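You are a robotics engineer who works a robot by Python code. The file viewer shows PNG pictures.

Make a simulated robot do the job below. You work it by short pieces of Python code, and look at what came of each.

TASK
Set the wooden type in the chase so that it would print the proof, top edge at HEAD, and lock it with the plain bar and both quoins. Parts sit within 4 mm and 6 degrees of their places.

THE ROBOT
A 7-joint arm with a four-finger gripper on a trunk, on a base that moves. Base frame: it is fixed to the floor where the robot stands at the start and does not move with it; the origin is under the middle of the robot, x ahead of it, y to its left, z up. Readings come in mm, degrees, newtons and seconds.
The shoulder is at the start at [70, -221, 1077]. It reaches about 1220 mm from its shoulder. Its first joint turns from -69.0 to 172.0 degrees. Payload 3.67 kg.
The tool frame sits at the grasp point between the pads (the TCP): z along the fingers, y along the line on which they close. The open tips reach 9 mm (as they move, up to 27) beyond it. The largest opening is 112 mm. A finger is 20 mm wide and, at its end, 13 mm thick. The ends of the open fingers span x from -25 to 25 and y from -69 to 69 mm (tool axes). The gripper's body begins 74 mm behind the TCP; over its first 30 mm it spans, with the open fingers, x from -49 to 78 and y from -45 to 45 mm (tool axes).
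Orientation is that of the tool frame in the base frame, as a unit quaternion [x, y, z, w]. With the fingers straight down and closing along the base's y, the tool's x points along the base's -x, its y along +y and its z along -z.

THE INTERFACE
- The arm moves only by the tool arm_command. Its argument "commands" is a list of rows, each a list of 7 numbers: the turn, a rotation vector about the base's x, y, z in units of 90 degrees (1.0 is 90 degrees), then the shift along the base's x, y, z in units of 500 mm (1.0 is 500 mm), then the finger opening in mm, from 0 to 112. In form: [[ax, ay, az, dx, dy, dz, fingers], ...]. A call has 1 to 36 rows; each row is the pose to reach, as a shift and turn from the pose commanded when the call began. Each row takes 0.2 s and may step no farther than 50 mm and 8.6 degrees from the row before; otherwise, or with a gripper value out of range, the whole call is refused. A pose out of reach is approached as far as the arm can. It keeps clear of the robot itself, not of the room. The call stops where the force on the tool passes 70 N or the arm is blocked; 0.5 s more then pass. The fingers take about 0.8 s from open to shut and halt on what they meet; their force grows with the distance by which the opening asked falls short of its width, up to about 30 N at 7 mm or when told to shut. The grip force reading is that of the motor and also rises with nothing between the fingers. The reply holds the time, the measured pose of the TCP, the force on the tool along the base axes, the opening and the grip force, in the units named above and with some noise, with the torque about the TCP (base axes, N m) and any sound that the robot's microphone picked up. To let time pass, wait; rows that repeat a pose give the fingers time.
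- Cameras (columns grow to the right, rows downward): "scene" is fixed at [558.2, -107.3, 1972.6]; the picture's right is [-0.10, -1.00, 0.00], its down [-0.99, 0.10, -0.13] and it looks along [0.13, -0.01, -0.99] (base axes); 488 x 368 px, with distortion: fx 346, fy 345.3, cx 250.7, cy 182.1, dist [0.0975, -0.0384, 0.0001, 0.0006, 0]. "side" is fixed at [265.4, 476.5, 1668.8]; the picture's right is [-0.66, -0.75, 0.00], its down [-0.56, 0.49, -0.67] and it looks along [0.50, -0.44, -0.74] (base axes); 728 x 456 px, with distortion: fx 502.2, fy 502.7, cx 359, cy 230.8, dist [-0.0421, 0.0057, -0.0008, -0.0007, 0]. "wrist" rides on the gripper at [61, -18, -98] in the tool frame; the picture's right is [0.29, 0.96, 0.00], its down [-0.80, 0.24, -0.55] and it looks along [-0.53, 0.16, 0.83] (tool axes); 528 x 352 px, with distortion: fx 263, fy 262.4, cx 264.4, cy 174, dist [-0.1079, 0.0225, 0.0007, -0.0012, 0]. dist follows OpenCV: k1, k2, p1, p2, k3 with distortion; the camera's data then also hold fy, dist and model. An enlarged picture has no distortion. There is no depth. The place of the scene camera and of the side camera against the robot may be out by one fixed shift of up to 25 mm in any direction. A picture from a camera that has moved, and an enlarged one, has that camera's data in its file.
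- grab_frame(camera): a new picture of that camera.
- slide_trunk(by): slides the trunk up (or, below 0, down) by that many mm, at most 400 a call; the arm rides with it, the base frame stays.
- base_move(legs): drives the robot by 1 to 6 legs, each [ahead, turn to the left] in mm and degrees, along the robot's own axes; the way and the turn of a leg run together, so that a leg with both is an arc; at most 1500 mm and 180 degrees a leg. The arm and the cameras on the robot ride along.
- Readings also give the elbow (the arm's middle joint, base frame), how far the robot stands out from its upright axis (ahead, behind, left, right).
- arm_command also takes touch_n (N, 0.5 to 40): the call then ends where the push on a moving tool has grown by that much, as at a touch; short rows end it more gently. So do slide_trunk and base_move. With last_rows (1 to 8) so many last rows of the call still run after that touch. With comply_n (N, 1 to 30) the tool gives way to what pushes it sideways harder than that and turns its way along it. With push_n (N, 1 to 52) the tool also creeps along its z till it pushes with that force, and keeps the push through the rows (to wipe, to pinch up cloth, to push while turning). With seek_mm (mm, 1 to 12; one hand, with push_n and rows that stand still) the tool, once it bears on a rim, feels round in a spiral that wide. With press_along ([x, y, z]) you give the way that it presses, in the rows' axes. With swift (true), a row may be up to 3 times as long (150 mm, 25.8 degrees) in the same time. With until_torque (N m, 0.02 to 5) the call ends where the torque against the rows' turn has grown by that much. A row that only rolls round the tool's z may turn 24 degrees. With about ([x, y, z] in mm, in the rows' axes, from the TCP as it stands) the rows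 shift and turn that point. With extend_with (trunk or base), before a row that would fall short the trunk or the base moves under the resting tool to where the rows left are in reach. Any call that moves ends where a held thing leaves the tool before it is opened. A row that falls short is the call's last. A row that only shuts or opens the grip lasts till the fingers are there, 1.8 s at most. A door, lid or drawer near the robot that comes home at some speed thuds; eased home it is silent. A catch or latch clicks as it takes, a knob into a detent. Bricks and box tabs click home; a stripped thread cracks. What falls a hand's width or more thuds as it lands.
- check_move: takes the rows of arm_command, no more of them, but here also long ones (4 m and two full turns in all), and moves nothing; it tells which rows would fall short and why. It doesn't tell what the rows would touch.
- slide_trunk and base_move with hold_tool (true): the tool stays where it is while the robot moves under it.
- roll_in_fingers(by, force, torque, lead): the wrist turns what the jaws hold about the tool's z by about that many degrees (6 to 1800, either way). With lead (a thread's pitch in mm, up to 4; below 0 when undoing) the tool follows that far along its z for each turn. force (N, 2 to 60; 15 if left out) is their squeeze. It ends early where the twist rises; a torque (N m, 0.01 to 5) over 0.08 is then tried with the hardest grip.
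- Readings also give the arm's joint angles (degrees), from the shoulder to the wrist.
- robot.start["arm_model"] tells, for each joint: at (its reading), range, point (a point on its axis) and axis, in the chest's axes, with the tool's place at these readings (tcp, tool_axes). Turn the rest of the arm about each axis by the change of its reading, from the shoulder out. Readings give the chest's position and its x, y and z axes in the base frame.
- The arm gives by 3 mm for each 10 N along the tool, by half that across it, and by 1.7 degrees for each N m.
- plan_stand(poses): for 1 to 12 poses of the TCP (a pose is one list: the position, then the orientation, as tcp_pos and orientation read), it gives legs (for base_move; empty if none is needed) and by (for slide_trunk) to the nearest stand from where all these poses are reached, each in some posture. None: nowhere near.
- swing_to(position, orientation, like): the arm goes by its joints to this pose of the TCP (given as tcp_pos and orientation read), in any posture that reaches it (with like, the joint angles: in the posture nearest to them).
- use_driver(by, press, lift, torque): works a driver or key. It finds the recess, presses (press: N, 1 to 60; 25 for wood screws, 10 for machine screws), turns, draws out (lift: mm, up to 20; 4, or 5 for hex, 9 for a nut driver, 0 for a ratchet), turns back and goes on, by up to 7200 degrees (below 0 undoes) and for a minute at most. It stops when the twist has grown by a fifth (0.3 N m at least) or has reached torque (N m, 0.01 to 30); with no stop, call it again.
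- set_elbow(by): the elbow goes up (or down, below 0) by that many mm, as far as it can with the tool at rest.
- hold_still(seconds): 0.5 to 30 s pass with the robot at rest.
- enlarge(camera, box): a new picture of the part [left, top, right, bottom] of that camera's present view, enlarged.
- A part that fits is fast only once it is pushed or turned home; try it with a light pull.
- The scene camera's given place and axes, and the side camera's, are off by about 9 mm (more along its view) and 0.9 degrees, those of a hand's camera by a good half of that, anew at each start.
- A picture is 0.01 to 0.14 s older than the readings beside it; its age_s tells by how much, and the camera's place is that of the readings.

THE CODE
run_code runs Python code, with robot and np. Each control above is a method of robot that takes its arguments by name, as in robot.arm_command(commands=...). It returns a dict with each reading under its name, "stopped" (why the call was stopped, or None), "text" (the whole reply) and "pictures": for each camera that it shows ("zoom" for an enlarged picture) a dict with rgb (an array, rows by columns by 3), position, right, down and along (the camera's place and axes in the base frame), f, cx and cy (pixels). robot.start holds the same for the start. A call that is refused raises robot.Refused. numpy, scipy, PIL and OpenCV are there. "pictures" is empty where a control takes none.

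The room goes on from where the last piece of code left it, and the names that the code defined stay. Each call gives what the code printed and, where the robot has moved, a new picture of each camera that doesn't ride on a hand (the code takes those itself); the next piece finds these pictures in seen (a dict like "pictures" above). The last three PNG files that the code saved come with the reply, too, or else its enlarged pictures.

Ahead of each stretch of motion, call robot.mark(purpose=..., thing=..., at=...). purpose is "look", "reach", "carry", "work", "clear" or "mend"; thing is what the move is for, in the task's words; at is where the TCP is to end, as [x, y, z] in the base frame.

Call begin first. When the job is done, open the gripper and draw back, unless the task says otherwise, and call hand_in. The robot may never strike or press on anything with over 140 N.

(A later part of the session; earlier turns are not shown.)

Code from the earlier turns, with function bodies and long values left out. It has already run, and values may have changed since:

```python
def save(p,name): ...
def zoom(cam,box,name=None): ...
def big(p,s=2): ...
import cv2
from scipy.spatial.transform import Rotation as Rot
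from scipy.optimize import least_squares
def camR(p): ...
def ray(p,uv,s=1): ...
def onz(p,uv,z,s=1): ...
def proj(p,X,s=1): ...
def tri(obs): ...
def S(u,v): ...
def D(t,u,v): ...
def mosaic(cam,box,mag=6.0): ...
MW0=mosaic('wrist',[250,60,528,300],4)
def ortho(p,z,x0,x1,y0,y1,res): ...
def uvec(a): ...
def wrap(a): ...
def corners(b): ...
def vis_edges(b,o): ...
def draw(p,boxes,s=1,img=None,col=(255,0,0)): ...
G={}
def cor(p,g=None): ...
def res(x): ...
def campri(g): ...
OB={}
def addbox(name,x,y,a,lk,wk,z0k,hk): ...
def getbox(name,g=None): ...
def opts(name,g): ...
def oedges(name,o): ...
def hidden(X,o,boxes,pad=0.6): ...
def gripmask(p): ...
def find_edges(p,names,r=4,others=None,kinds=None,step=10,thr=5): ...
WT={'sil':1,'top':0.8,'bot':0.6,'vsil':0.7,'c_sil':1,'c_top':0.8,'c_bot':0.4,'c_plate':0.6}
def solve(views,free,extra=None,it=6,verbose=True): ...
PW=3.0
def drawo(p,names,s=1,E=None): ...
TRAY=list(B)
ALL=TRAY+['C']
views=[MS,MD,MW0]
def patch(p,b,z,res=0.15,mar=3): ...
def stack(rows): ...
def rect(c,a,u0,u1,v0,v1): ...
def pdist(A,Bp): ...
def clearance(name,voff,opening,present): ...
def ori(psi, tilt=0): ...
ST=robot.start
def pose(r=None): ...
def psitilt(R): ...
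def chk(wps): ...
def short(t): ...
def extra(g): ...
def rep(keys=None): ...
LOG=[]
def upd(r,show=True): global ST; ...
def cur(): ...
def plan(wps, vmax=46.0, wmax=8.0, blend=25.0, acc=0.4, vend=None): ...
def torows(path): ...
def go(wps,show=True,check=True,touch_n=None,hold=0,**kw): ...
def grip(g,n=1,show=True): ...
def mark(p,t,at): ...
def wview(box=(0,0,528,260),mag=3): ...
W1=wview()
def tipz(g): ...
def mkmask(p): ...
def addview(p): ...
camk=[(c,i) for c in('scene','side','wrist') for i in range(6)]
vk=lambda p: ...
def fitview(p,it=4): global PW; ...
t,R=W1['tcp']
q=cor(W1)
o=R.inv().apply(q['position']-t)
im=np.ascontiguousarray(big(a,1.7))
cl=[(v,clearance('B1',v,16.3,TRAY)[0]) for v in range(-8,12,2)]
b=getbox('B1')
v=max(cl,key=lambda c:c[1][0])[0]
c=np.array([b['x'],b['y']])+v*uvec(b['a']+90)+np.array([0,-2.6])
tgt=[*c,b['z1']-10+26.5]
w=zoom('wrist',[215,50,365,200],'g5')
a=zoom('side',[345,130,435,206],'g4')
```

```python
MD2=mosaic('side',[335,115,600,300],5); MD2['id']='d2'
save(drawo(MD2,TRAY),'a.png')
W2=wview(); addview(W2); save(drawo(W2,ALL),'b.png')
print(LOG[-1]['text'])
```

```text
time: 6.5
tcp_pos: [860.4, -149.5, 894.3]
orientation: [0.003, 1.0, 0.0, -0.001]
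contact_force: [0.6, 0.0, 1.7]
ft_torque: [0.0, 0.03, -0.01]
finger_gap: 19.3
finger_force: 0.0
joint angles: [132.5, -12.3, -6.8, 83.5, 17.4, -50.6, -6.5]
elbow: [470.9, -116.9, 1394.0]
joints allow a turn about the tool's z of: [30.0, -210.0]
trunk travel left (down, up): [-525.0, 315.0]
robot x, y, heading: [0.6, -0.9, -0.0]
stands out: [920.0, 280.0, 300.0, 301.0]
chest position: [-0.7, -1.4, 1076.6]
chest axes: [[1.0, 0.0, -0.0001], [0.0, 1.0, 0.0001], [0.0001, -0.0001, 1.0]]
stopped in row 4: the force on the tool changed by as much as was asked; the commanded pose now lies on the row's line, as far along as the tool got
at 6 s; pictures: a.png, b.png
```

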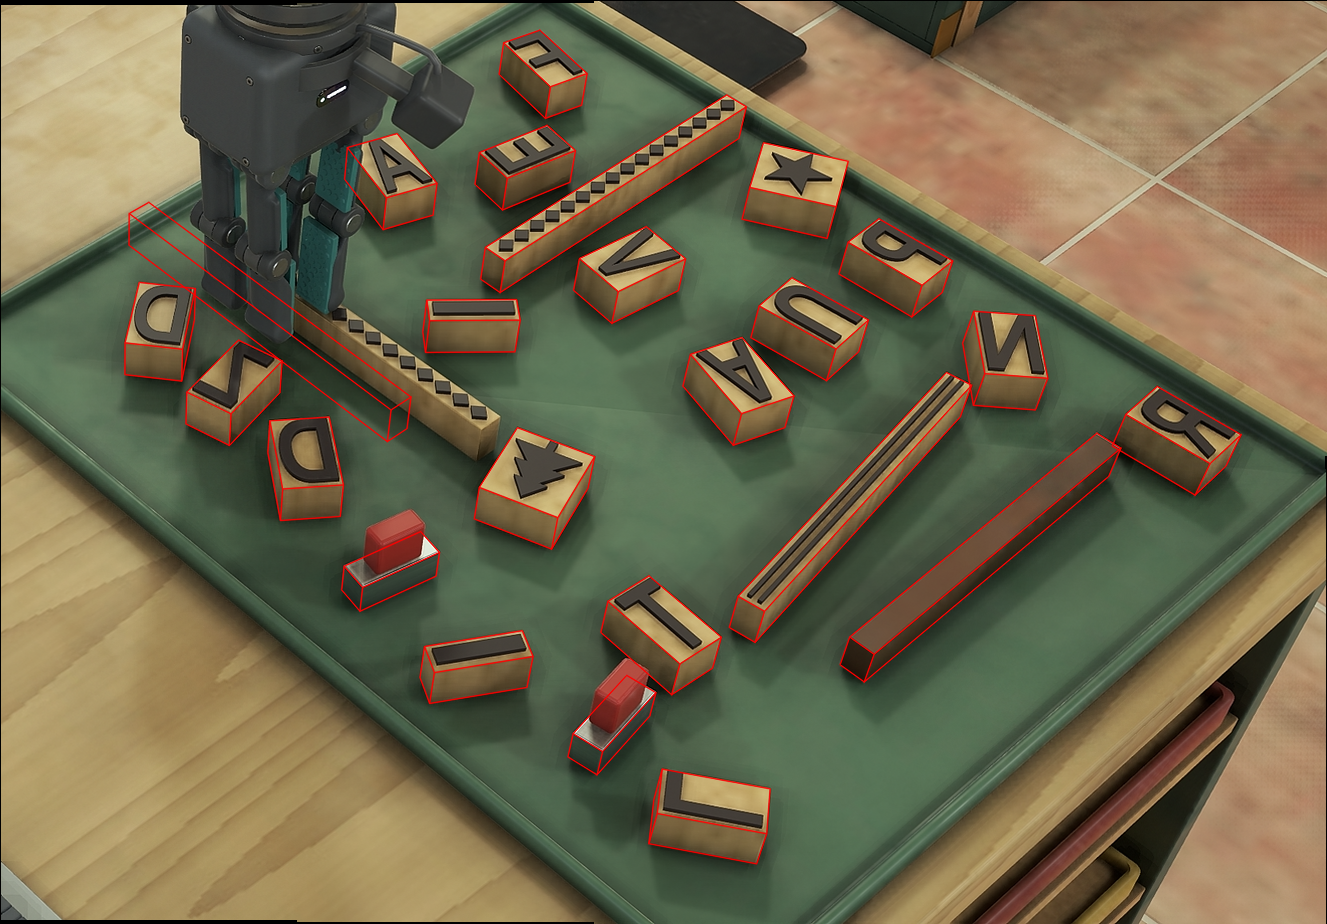

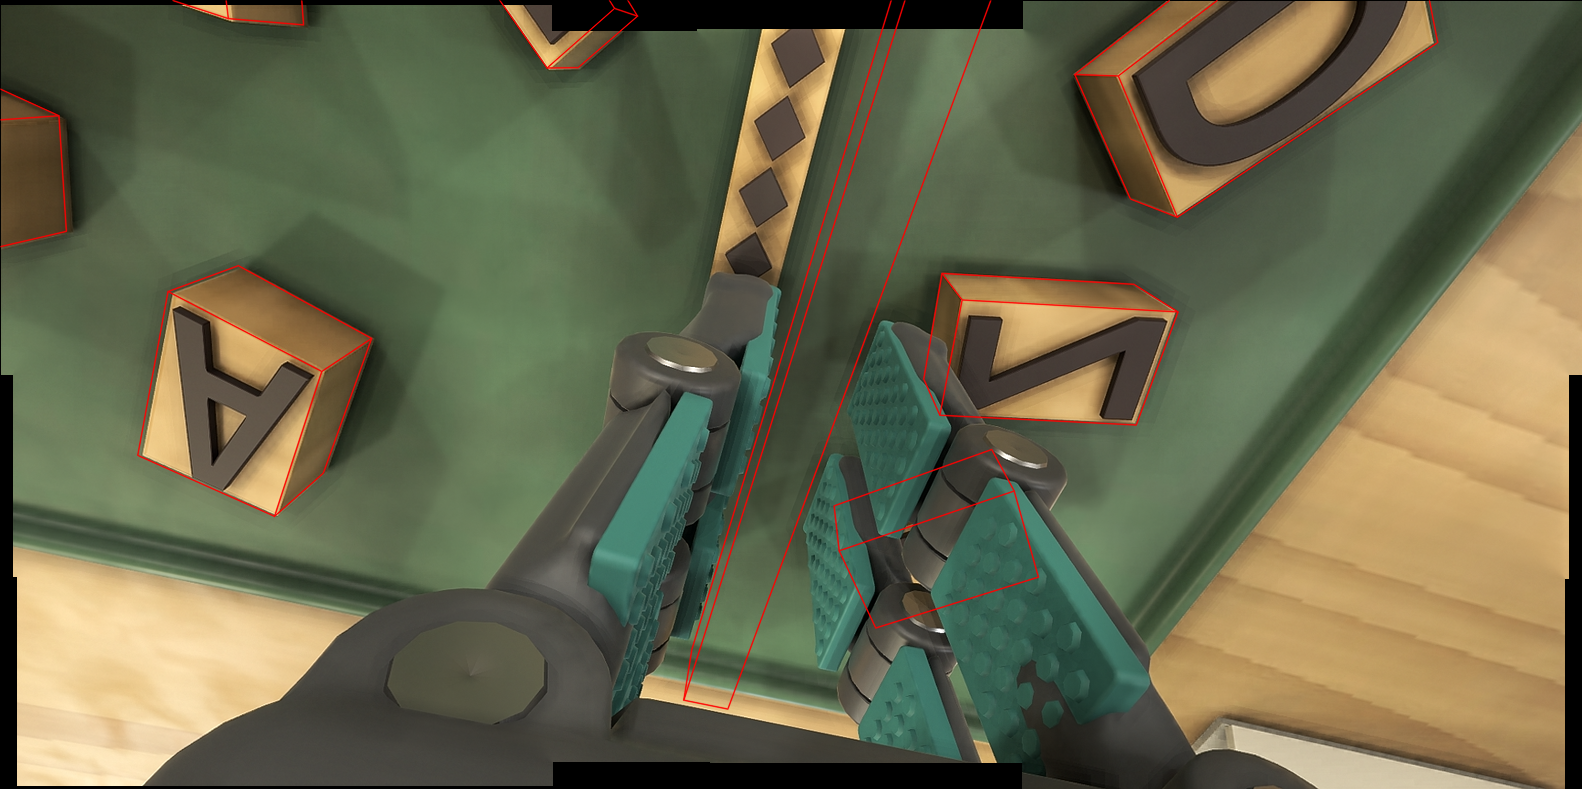

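```python
def clone(new,old,x,y,a,z0k=None):
    k=OB[old]['k']; addbox(new,x,y,a,k[3],k[4],z0k or k[5],k[6])
pk=lambda n:[(n,'x'),(n,'y'),(n,'a')]
zt=G['ztray']+G['H']
e=onz(cor(MD2),[(500,416),(481,429)],zt).mean(0); f=onz(cor(W2),[(713,272),(778,285)],zt).mean(0); d=(f-e)[:2]; d/=np.linalg.norm(d)
clone('B1b','B1',*(e[:2]+90*d),np.degrees(np.arctan2(d[1],d[0]))+90); print(getbox('B1b'))
NOW=[k for k in TRAY if k!='B1']+['B1b']
m=np.zeros(MD2['rgb'].shape[:2],np.uint8); cv2.fillPoly(m,[np.array([(170,0),(480,0),(480,140),(375,170),(350,320),(300,325),(290,350),(195,310)])],1); MD2['mask']=m>0
for r_ in(8,3):
    W2['E']=find_edges(W2,NOW,r_,step=20); MD2['E']=find_edges(MD2,['B1b'],r_*0.6,others=NOW)
    solve([W2,MD2],vk(W2)+pk('B1b'),it=3)
print(getbox('B1b'),[round(G[k],2) for k in vk(W2)])
views+= [W2,MD2]
print([(v,clearance('B1b',v,24,NOW)[0]) for v in range(-30,12,5)])
save(drawo(MD2,['B1b'],2,E=MD2['E'])[300:1100,300:1300],'a.png')
```

```text
{'x': np.float64(828.9592923942985), 'y': np.float64(-165.84123119429233), 'a': np.float64(91.19382060467242), 'l': np.float64(12.748332103459473), 'w': np.float64(179.78337920766407), 'z0': np.float64(845.0877181596047), 'z1': np.float64(865.3898592714858)}
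wrist w2 121 mad px 0.94; side d2 27 mad px 0.11; 
wrist w2 115 mad px 0.74; side d2 27 mad px 0.11; 
{'x': np.float64(828.7147451706729), 'y': np.float64(-166.05515834750875), 'a': np.float64(91.08261367533996), 'l': np.float64(12.748332103459473), 'w': np.float64(179.78337920766407), 'z0': np.float64(845.0877181596047), 'z1': np.float64(865.3898592714858)} [np.float64(-0.0), np.float64(0.0), np.float64(0.01), np.float64(-0.01), np.float64(0.08), np.float64(0.24)]
[(-30, (15.1, 'D1')), (-25, (16.1, 'Z')), (-20, (16.1, 'Z')), (-15, (13.1, 'I1')), (-10, (9.7, 'I1')), (-5, (6.4, 'I1')), (0, (4.1, 'I1')), (5, (4.1, 'I1')), (10, (4.1, 'I1'))]
at 6 s; pictures: a.png
```

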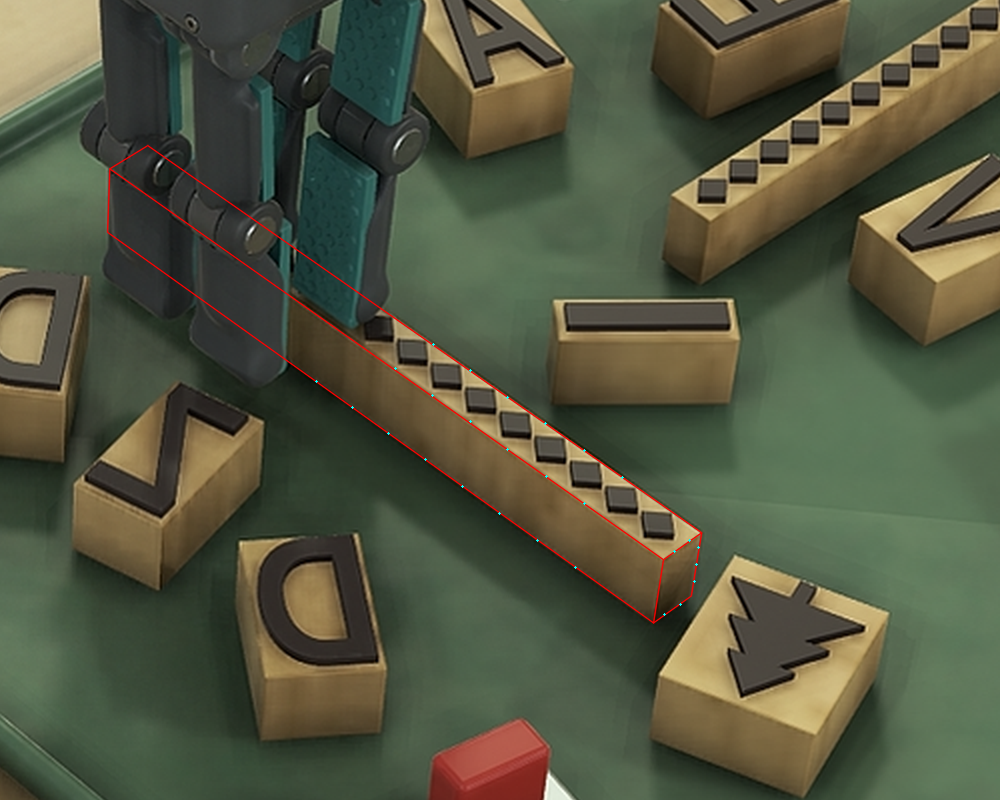

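```python
b=getbox('B1b'); c=np.array([b['x'],b['y']])-14*uvec(b['a']+90)+np.array([0,-0.7]); s=cur(); ps=b['a']+90
tgt=[*c,b['z1']-11+26.5]; mark('mend','top diamond border',tgt)
go([(s[0],s[1],s[2]+9,s[3],0,24),(c[0],c[1],s[2]+9,ps,0,24),(*tgt,ps,0,24)],touch_n=6,blend=5,vmax=8,acc=0.6)
w=zoom('wrist',[215,50,365,200],'g5'); save(big(w,2.2),'a.png')
```

```text
t 9.1 tcp [ 844.7 -166.   880.4] psi,tilt,roll [181.26   0.     0.11] F [-0.6, 0.3, -0.2] gap 24.6 0.0 J [133.1, -10.9, -6.3, 87.0, 16.6, -47.5, -9.0]
at 9 s; pictures: scene, side, a.png
```

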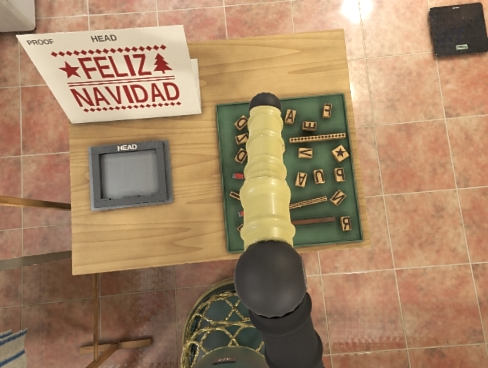

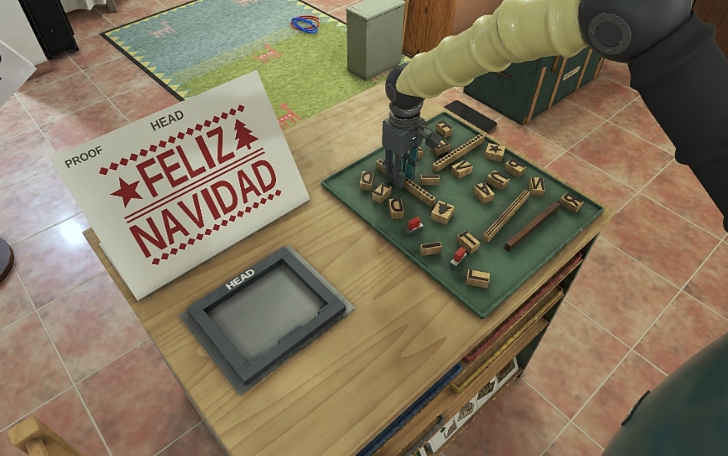

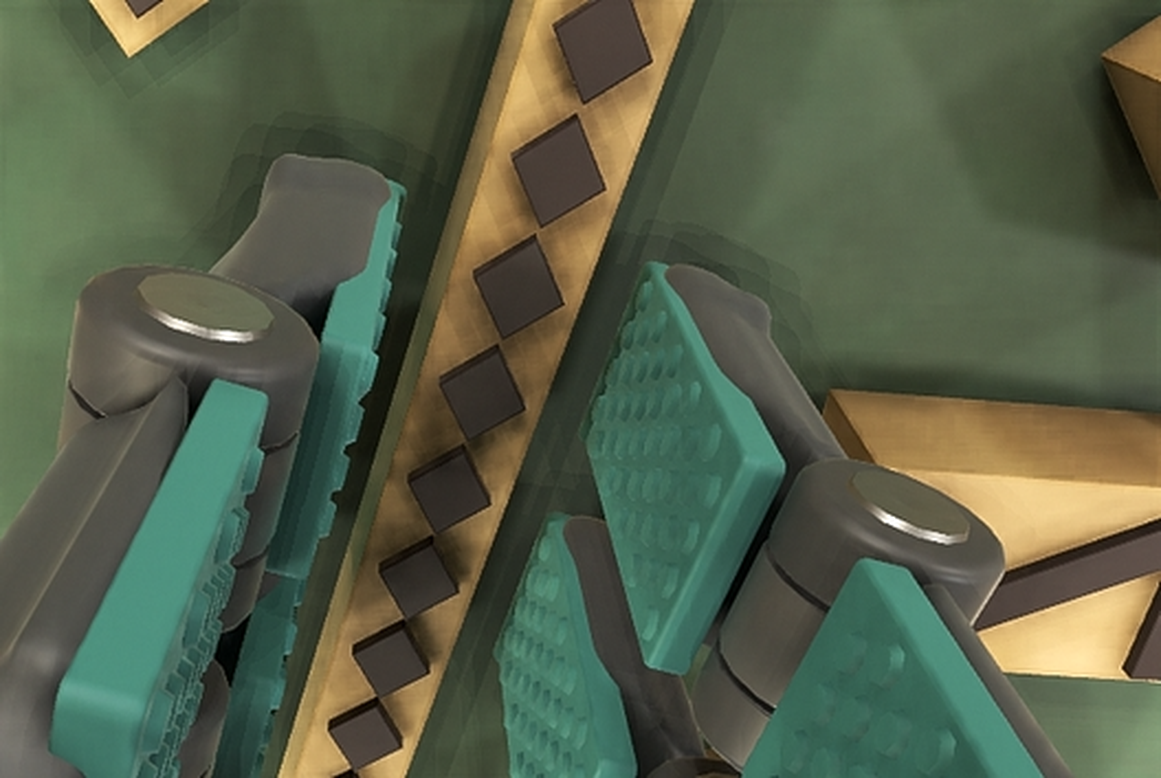

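```python
t,R=pose(); w['cam']='wrist'; q=cor(w); o=R.inv().apply(q['position']-t)
for uv in((652,264),(672,265),(700,277),(735,295),(765,305),(772,335),(835,450)):
    d=R.inv().apply(ray(q,uv,2.2)[0]); print(uv,o+d*(24-o[0])/d[0])
for uv in((403,187),(375,168),(335,158),(285,155),(270,165),(262,220)):
    d=R.inv().apply(ray(q,uv,2.2)[0]); print(uv,o+d*(24-o[0])/d[0])
mark('reach','top diamond border',t)
grip(7)
W3=wview((130,0,430,260),4); addview(W3); save(drawo(W3,NOW),'a.png')
```

```text
(652, 264) [24.   14.48 27.83]
(672, 265) [24.   17.   29.79]
(700, 277) [24.   19.93 28.49]
(735, 295) [24.   23.33 25.76]
(765, 305) [24.   26.62 25.46]
(772, 335) [24.   25.2  15.79]
(835, 450) [ 24.    24.79 -10.12]
(403, 187) [ 24.   -12.15  28.06]
(375, 168) [ 24.   -15.2   31.93]
(335, 158) [ 24.   -19.34  31.06]
(285, 155) [ 24.   -24.04  26.57]
(270, 165) [ 24.   -24.98  21.61]
(262, 220) [ 24.  -23.8   4.8]
t 10.0 tcp [ 845.  -166.1  880.8] psi,tilt,roll [181.26   0.     0.11] F [0.0, -0.5, 0.1] gap 12.8 22.2 J [133.1, -11.0, -6.3, 86.8, 16.6, -47.7, -8.9]  ('mean force', [-0.14, -0.12, 0.33])
at 10 s; pictures: scene, side, a.png
```

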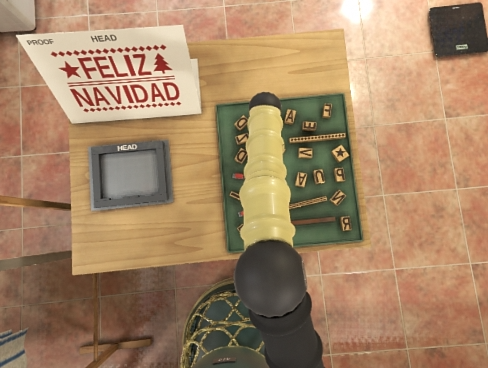

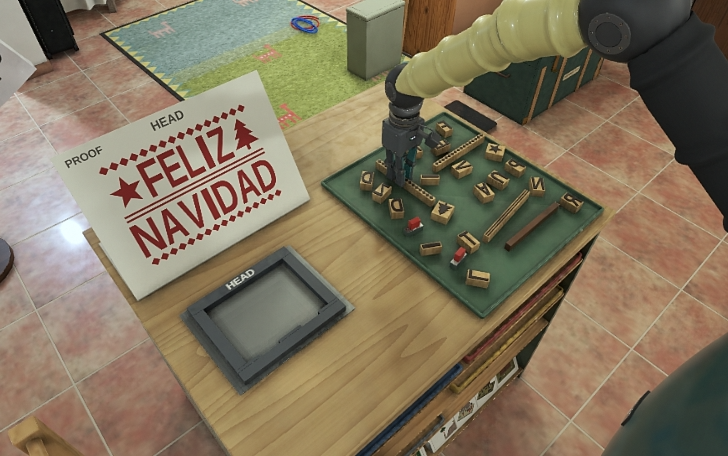

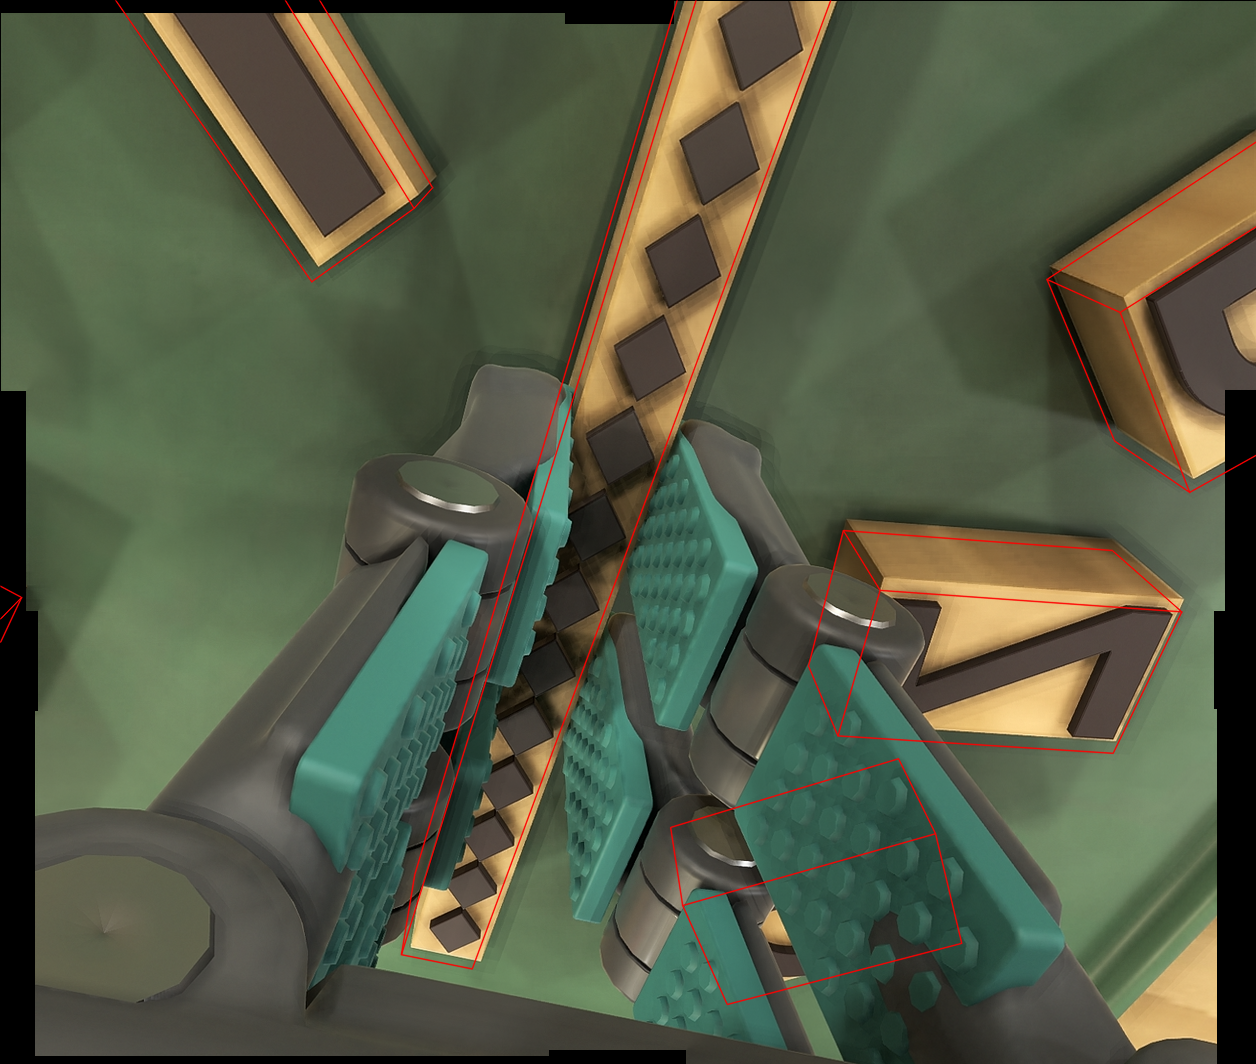

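```python
def fitview(p,names,others=None,rs=(16,6,2.5),free=(),step=20,pw=0.1):
    global PW
    PW0=PW; PW=pw
    try:
        for r_ in rs:
            p['E']=find_edges(p,names,r_,others=others,step=step); solve([p],vk(p)+list(free),it=3,verbose=(r_==rs[-1]))
    finally: PW=PW0
    return np.array([G[k] for k in vk(p)])
print(fitview(W3,[k for k in NOW if k!='B1b'],NOW))
print(fitview(W2,[k for k in NOW if k!='B1b'],NOW,rs=(4,2.5)))
for p in(W1,W2,W3):
    t,R=p['tcp']; print(t,R.inv().apply(p['position']-t),(camR(p)@R.as_matrix())[2]*100)
save(drawo(W3,NOW,E=W3['E']),'a.png')
print(ST['text'])
```

```text
wrist w3 92 mad px 0.35; 
[ 0.11 -0.15  0.06  1.72  0.11  1.6 ]
wrist w2 121 mad px 0.26; 
[ 0.11 -0.06  0.11 -0.05  0.27  0.93]
[ 862.4 -150.6  934.7] [ 60.48 -19.66 -98.48] [-53.12  16.16  83.17]
[ 860.4 -149.5  894.3] [ 59.27 -20.66 -98.28] [-53.08  16.13  83.2 ]
[ 845.  -166.1  880.8] [ 61.45 -19.56 -98.24] [-53.07  15.99  83.24]
time: 10.0
tcp_pos: [845.0, -166.1, 880.8]
orientation: [-0.011, 1.0, 0.001, 0.0]
contact_force: [0.0, -0.5, 0.1]
mean force: [-0.14, -0.12, 0.33]
ft_torque: [0.0, 0.0, -0.01]
finger_gap: 12.8
finger_force: 22.2
joint angles: [133.1, -11.0, -6.3, 86.8, 16.6, -47.7, -8.9]
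elbow: [467.5, -127.8, 1395.3]
joints allow a turn about the tool's z of: [40.0, -210.0]
trunk travel left (down, up): [-525.0, 315.0]
robot x, y, heading: [0.6, -0.9, -0.0]
stands out: [905.0, 280.0, 300.0, 300.0]
chest position: [-0.6, -1.4, 1076.7]
chest axes: [[1.0, 0.0, -0.0002], [0.0, 1.0, 0.0002], [0.0002, -0.0002, 1.0]]
at 10 s; pictures: a.png
```

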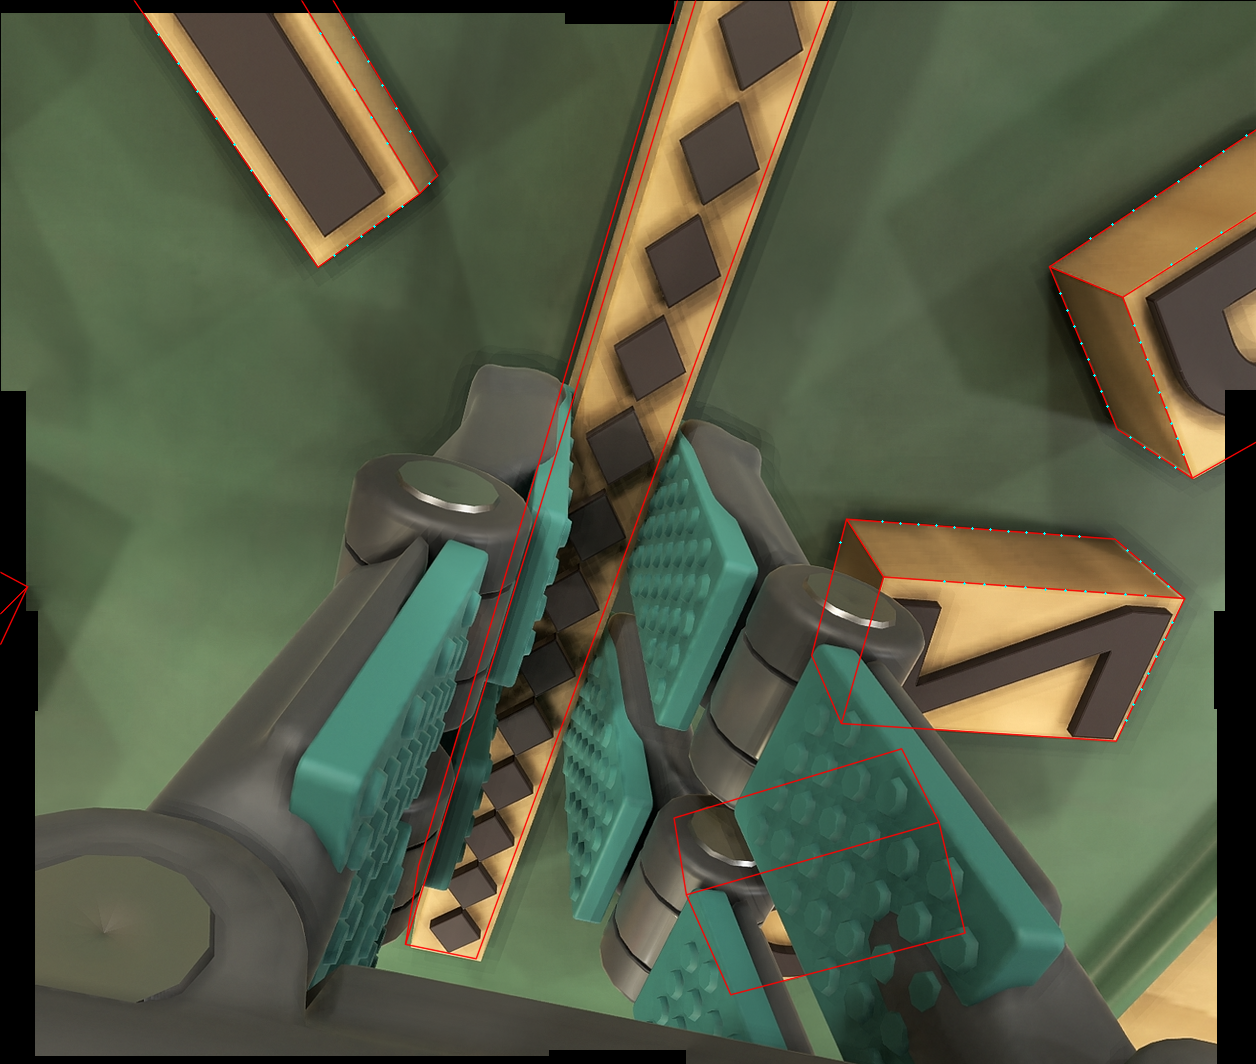

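```python
import inspect
VS=np.array([.08,.08,.08,.7,.7,.7])
def solve(views,free,extra=None,it=6,verbose=True):
    names=sorted({e[0] for p in views for e in p['E']}); off={};n=0
    for k in names: off[k]=n; n+=len(opts(k,G))
    D_=[(p,np.array([off[e[0]]+e[1] for e in p['E']]),np.array([off[e[0]]+e[2] for e in p['E']]),np.array([e[3:5] for e in p['E']]),np.array([WT[e[5]] for e in p['E']])/p.get('sig',0.8)) for p in views if len(p['E'])]
    vv=[p for p in views if ('view',p.get('id'),0) in G]
    def pri(g):
        r=[campri(g)]+[np.array([g[k] for k in vk(p)])/VS for p in vv]
        if extra: r.append(extra(g))
        return np.concatenate(r)*PW
    def one(d,P,q):
        p,a,b,uv,w=d; U=proj(q,P); dd=U[b]-U[a]; dd/=np.linalg.norm(dd,axis=1,keepdims=True); e=uv-U[a]; return (e[:,0]*dd[:,1]-e[:,1]*dd[:,0])*w
    for _ in range(it):
        base={k:opts(k,G) for k in names}; P0_=np.vstack([base[k] for k in names]); Q=[cor(d[0]) for d in D_]; R0_=[one(d,P0_,q) for d,q in zip(D_,Q)]
        r0=np.concatenate(R0_); p0=pri(G); w=np.r_[1/np.sqrt(1+r0**2),np.ones(len(p0))]; y=np.r_[r0,p0]; J=np.zeros((len(y),len(free)))
        for c,k in enumerate(free):
            g=dict(G); g[k]+=1e-3; ch=[m for m in names if k in OB[m]['k']]
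            if ch:
                P=np.vstack([opts(m,g) if m in ch else base[m] for m in names]); rr=[one(d,P,q) for d,q in zip(D_,Q)]
            else: rr=[one(d,P0_,cor(d[0],g)) if (k[0]==d[0]['cam'] or (k[0]=='view' and k[1]==d[0].get('id'))) else r_ for d,r_ in zip(D_,R0_)]
            J[:,c]=(np.r_[np.concatenate(rr),pri(g)]-y)/1e-3
        Jw=J*w[:,None]; A=Jw.T@Jw+1e-3*np.eye(len(free)); dx=-np.linalg.solve(A,Jw.T@(y*w))
        for k,d in zip(free,dx): G[k]+=d
    sd=dict(zip(free,np.sqrt(np.diag(np.linalg.inv(A)))*PW))
    if verbose:
        P=np.vstack([opts(k,G) for k in names])
        print('; '.join('%s n%d mad %.2f'%(d[0].get('id') or d[0]['cam'],len(d[1]),np.median(np.abs(one(d,P,cor(d[0]))/d[4]))) for d in D_))
    return sd
b=getbox('B1b'); clone('B1g','B1',b['x'],b['y'],b['a'])
oth=[k for k in NOW if k!='B1b']
print(fitview(W3,oth+['B1g'],rs=(8,3),free=pk('B1g'),pw=1)); print(getbox('B1g')); views.append(W3)
def allfree():
    used={k for p in views for e in p['E'] for k in OB[e[0]]['k']}
    return camk+[k for p in views if ('view',p.get('id'),0) in G for k in vk(p)]+list(used)
sd=solve(views,allfree(),extra,it=3); rep()
def inhand(p,name):
    # pose of a box (bottom centre, axes) in the wrist camera's frame
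    q=cor(p); Rc=camR(q); b=getbox(name); Ro=Rot.from_euler('z',b['a'],degrees=True).as_matrix()
    return Rc@(np.array([b['x'],b['y'],b['z0']])-q['position']),Rc@Ro
def mount(p):
    t,R=p['tcp']; q=cor({**p,'id':None}); return R.inv().apply(q['position']-t),camR(q)@R.as_matrix()
def meanmount():
    M=[mount(p) for p in [MW0]+[v for v in views if v['cam']=='wrist' and v is not MW0]]
    return np.mean([m[0] for m in M],0),Rot.from_matrix([m[1] for m in M]).mean().as_matrix()
def intool(h):
    o,Rc=meanmount(); return o+Rc.T@h[0],Rc.T@h[1]
def cpos(u,v):
    a=G['C','a']; return np.array([G['C','x'],G['C','y']])+u*uvec(a)+v*uvec(a+90)
def cuv(x,y):
    a=G['C','a']; d=np.array([x-G['C','x'],y-G['C','y']]); return np.array([d@uvec(a),d@uvec(a+90)])
def toolfor(h,xy,z0,a,near):
    # TCP state (x,y,z,psi,tilt) that puts the held box at this place
    o,Ro=intool(h); R=Rot.from_matrix(Rot.from_euler('z',a,degrees=True).as_matrix()@Ro.T); ps,t,ro=psitilt(R); ps=near+wrap(ps-near)
    return np.r_[np.r_[xy,z0]-ori(ps,t).apply(o),ps,t],ro
HB=inhand(W3,'B1g'); print(intool(HB))
T,ro=toolfor(HB,cpos(G['Ch']-16.5-6.35,0),G['zbed']+G['Hc']+5,G['C','a']+180,270); print(T,ro)
```

```text
w3 n100 mad 0.32
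[ 0.01  0.01  0.03  1.4  -0.13  1.33]
{'x': np.float64(828.6989059770005), 'y': np.float64(-165.21395583958355), 'a': np.float64(91.2199604090325), 'l': np.float64(12.748332103459473), 'w': np.float64(179.78337920766407), 'z0': np.float64(845.0877181596047), 'z1': np.float64(865.3898592714858)}
scene n845 mad 0.13; side n1393 mad 0.16; w0 n495 mad 0.14; w1 n169 mad 0.20; w2 n121 mad 0.24; d2 n27 mad 0.16; w3 n100 mad 0.21
scene [ 0.11  0.03  0.54 -5.9   5.28 -8.38] +- [0.19 0.11 0.07 3.72 2.14 1.36]
side [  0.49   0.13   0.32 -10.84   2.62 -15.88] +- [0.06 0.09 0.05 1.68 1.64 1.5 ]
wrist [ 0.15 -0.21 -0.06  0.83  6.35 -4.19] +- [0.06 0.05 0.07 0.23 0.25 0.41]
{'LL': (42.35, 0.12), 'H': (20.32, 0.16), 'ztray': (844.39, 0.63), 'zbed': (842.11, 0.86), 'Hc': (16.31, 0.35), 'w_B': (179.78, 0.59), 'Cw': (181.97, 0.35), 'Ch': (72.74, 0.16), 'Cn': (78.78, 0.22), 'C_x': (754.45, 0.84), 'C_y': (270.23, 0.84), 'C_a': (0.75, 0.1), 'B1_x': (863.82, 0.68), 'B1_y': (-146.62, 0.52), 'B1_a': (89.76, 0.23)}
(array([16.2 ,  0.76, 37.04]), array([[ 0.,  1., -0.],
       [ 1., -0.,  0.],
       [ 0., -0., -1.]]))
[804.91 287.09 900.46 270.69   0.  ] 0.1279540554348808
at 10 s; pictures: none, as the robot has not moved
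```

```python
def carry_to(T,gap,lift=50,down=25,**kw):
    s=cur(); zc_=max(s[2]+lift,T[2]+down)
    return go([(s[0],s[1],zc_,s[3],s[4],gap),(T[0],T[1],zc_,T[3],T[4],gap),(*T,gap)],blend=[22,22],**kw)
mark('carry','top diamond border',T)
carry_to(T,7)
W4=wview(); addview(W4)
def place_from(p,h,name):
    q=cor(p); Rc=camR(q); c=q['position']+Rc.T@h[0]; Ro=Rc.T@h[1]
    return c,np.degrees(np.arctan2(Ro[1,0],Ro[0,0])),np.degrees(np.arcsin(Ro[2,:2]))
def held(name,src,p,h):
    c,a,tl=place_from(p,h,name); G[name,'z']=c[2]; clone(name,src,c[0],c[1],a,(name,'z')); return tl
held('h','B1',W4,HB)
save(drawo(W4,['C','h']),'a.png')
a=zoom('side',[185,225,345,375],'g4'); a['cam']='side'; save(drawo(a,['C','h'],1.7),'b.png')
```

```text
t 13.5 tcp [803.6 288.8 901.4] psi,tilt,roll [270.49   0.08   0.08] F [-0.3, -0.2, -0.1] gap 12.8 22.3 J [120.8, -17.6, 40.4, 62.2, -29.2, -63.9, -40.6]
at 13 s; pictures: scene, side, a.png, b.png
```

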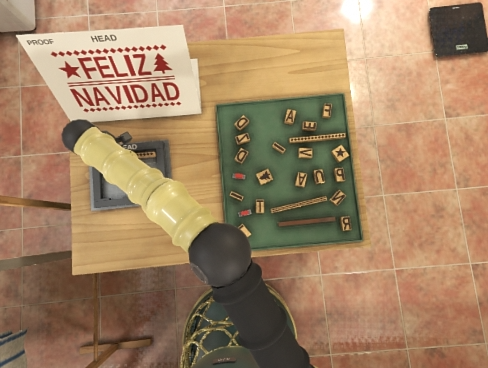

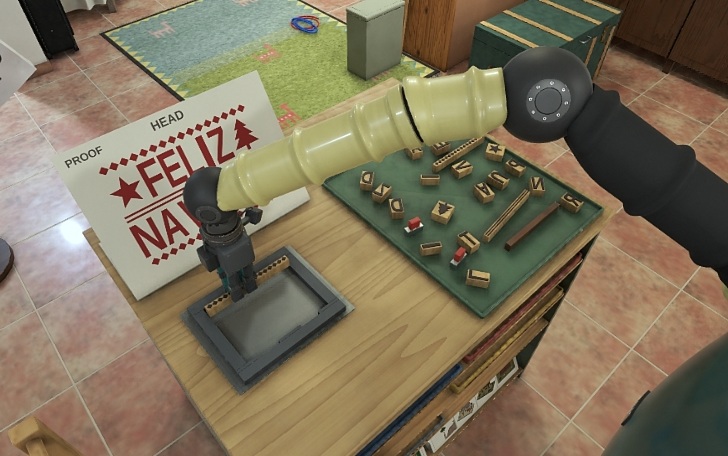

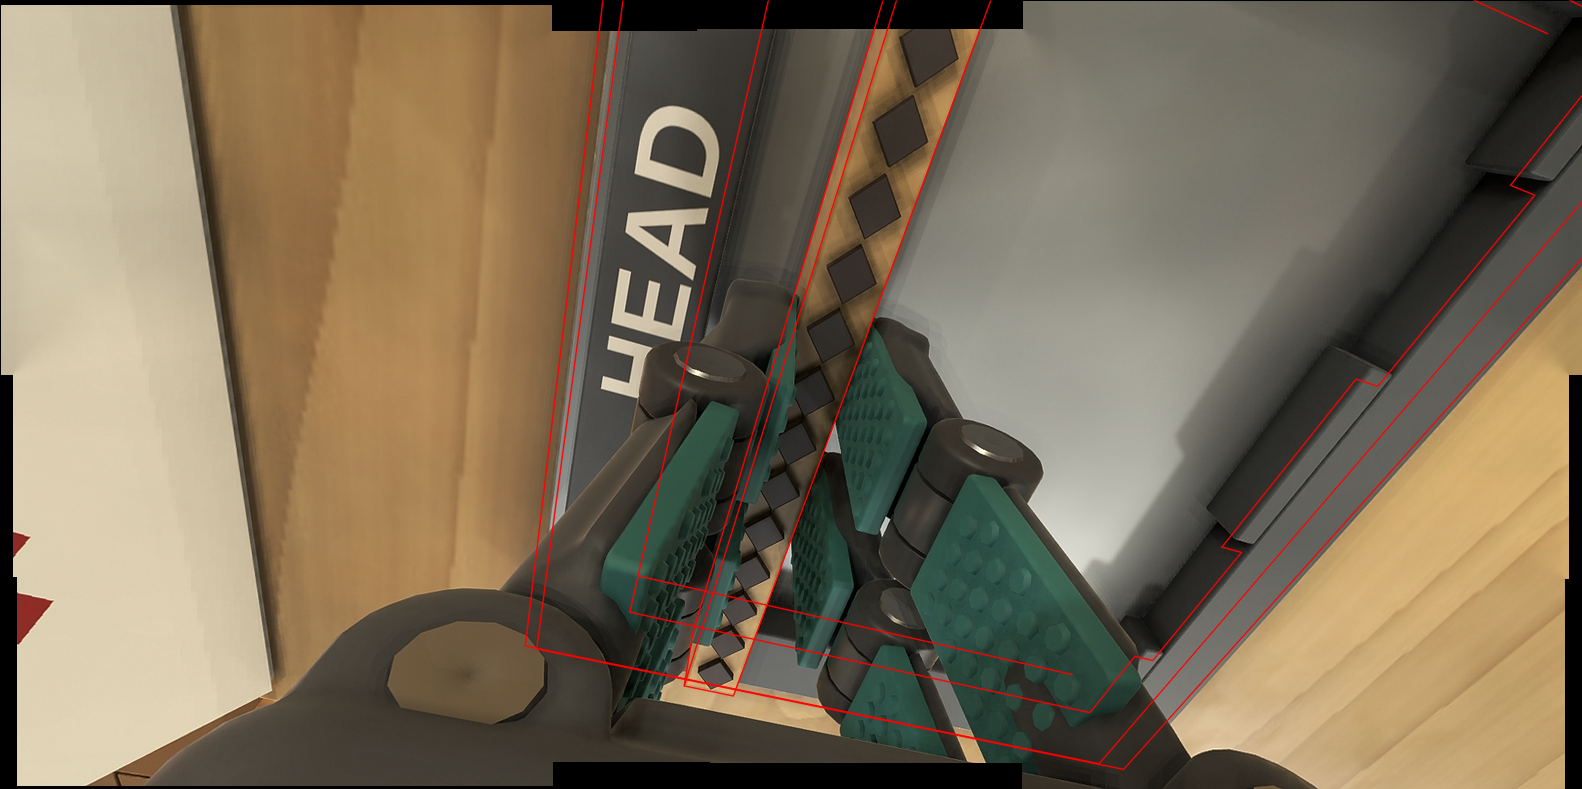

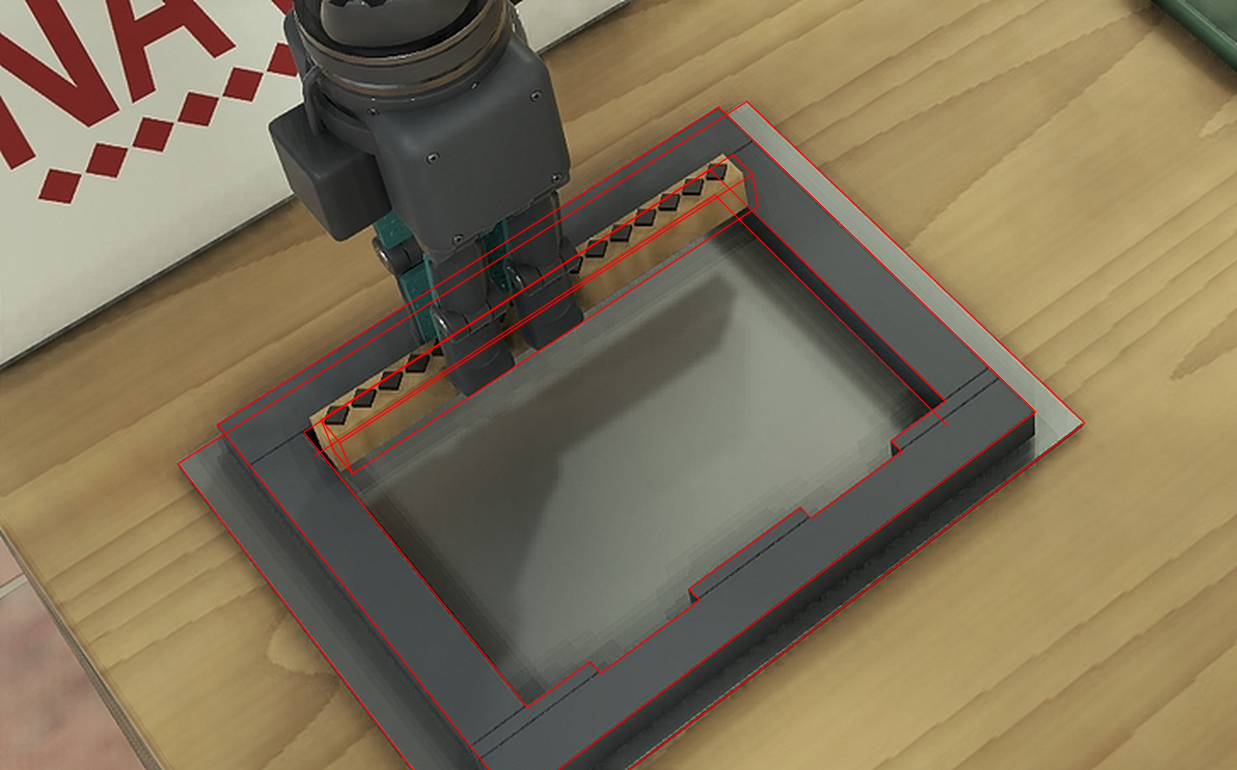

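```python
# seed with a few hand-picked chase corners
seed=[(8,(1553,180)),(6,(1339,347)),(5,(1225,510))]
Pc=opts('C',G); print(proj(cor(W4),Pc[:12]))
seed=[(9,(1546,180)),(7,(1392,374)),(5,(1243,540))]
x=least_squares(lambda x:np.r_[np.concatenate([proj(cor(W4,{**G,**dict(zip(vk(W4)[3:],x))}),Pc[i])[0]-uv for i,uv in [(9,(1550,180)),(6,(1372,368)),(7,(1392,374))]]),x[2]*5],np.zeros(3)); print(x.x,x.fun)
save(big(W4['rgb'][100:700,1080:1582],2),'a.png')
```

```text
[[ 629.35  611.66]
 [1089.53  712.13]
 [1134.45  655.79]
 [1152.3   660.  ]
 [1240.99  551.95]
 [1221.46  546.65]
 [1355.47  378.56]
 [1377.39  385.8 ]
 [1534.28  194.67]
 [1509.92  184.83]
 [1633.43   29.93]
 [ 844.47 -338.77]]
[ 3.32  3.07 -0.18] [-12.21  -6.15   6.17   2.65   8.11   4.    -0.89]
at 13 s; pictures: a.png
```

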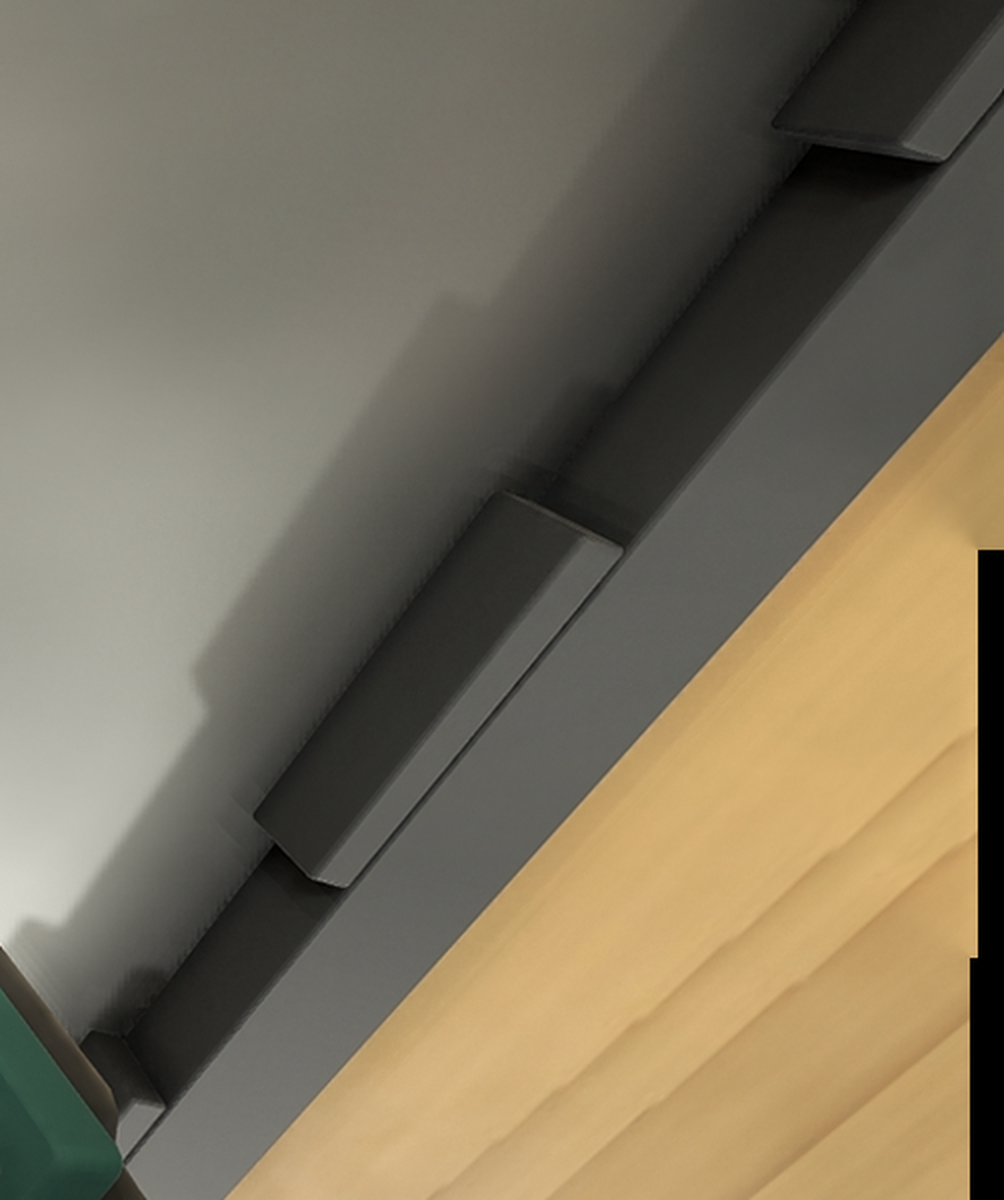

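```python
seed=[(8,(1552,180)),(7,(1392,375)),(6,(1371,366)),(5,(1235,539)),(4,(1253,545)),(9,(1532,171))]
x=least_squares(lambda x:np.r_[np.concatenate([proj(cor(W4,{**G,**dict(zip(vk(W4)[3:],x))}),Pc[i])[0]-uv for i,uv in seed]),x[2]*2],np.zeros(3)); print(x.x,x.fun)
G.update(zip(vk(W4)[3:],x.x)); held('h','B1',W4,HB)
print(fitview(W4,['C'],['h'],rs=(6,4,2.5),pw=0.1))
held('h','B1',W4,HB); bh=getbox('h'); print('wrist says',cuv(bh['x'],bh['y']),bh['a']-G['C','a'],bh['z0']-G['zbed'])
save(drawo(W4,['C','h'],E=W4['E']),'a.png')
sv=zoom('side',[195,250,300,325]); sv['cam']='side'; sv['id']='sv'
m=np.zeros(sv['rgb'].shape[:2],np.uint8); t,R=pose()
cv2.fillConvexPoly(m,cv2.convexHull(proj(cor(sv),t+R.apply([(x,y,z) for x in(-30,30) for y in(-30,30) for z in(30,-80)])).astype(np.int32)),1); sv['mask']=m>0
for r_ in(4,2.5):
    sv['E']=find_edges(sv,['h'],r_); solve([sv],pk('h'),it=3)
bh=getbox('h'); print('side says',cuv(bh['x'],bh['y']),bh['a']-G['C','a'])
save(drawo(sv,['C','h'],2,E=sv['E']),'b.png')
```

```text
[1.51 3.12 0.07] [ 2.08  0.27  1.03  0.09  0.03  1.71 -1.21 -0.39  0.39 -1.   -2.37 -0.77  0.14]
w4 n64 mad 0.58
[-0.35 -0.71  0.46  4.    0.96 -1.61]
wrist says [50.85 -0.1 ] -180.52956525929864 20.548004231152504
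sv n25 mad 0.46
sv n26 mad 0.35
side says [51.77  0.09] -180.31732473933087
at 13 s; pictures: a.png, b.png
```

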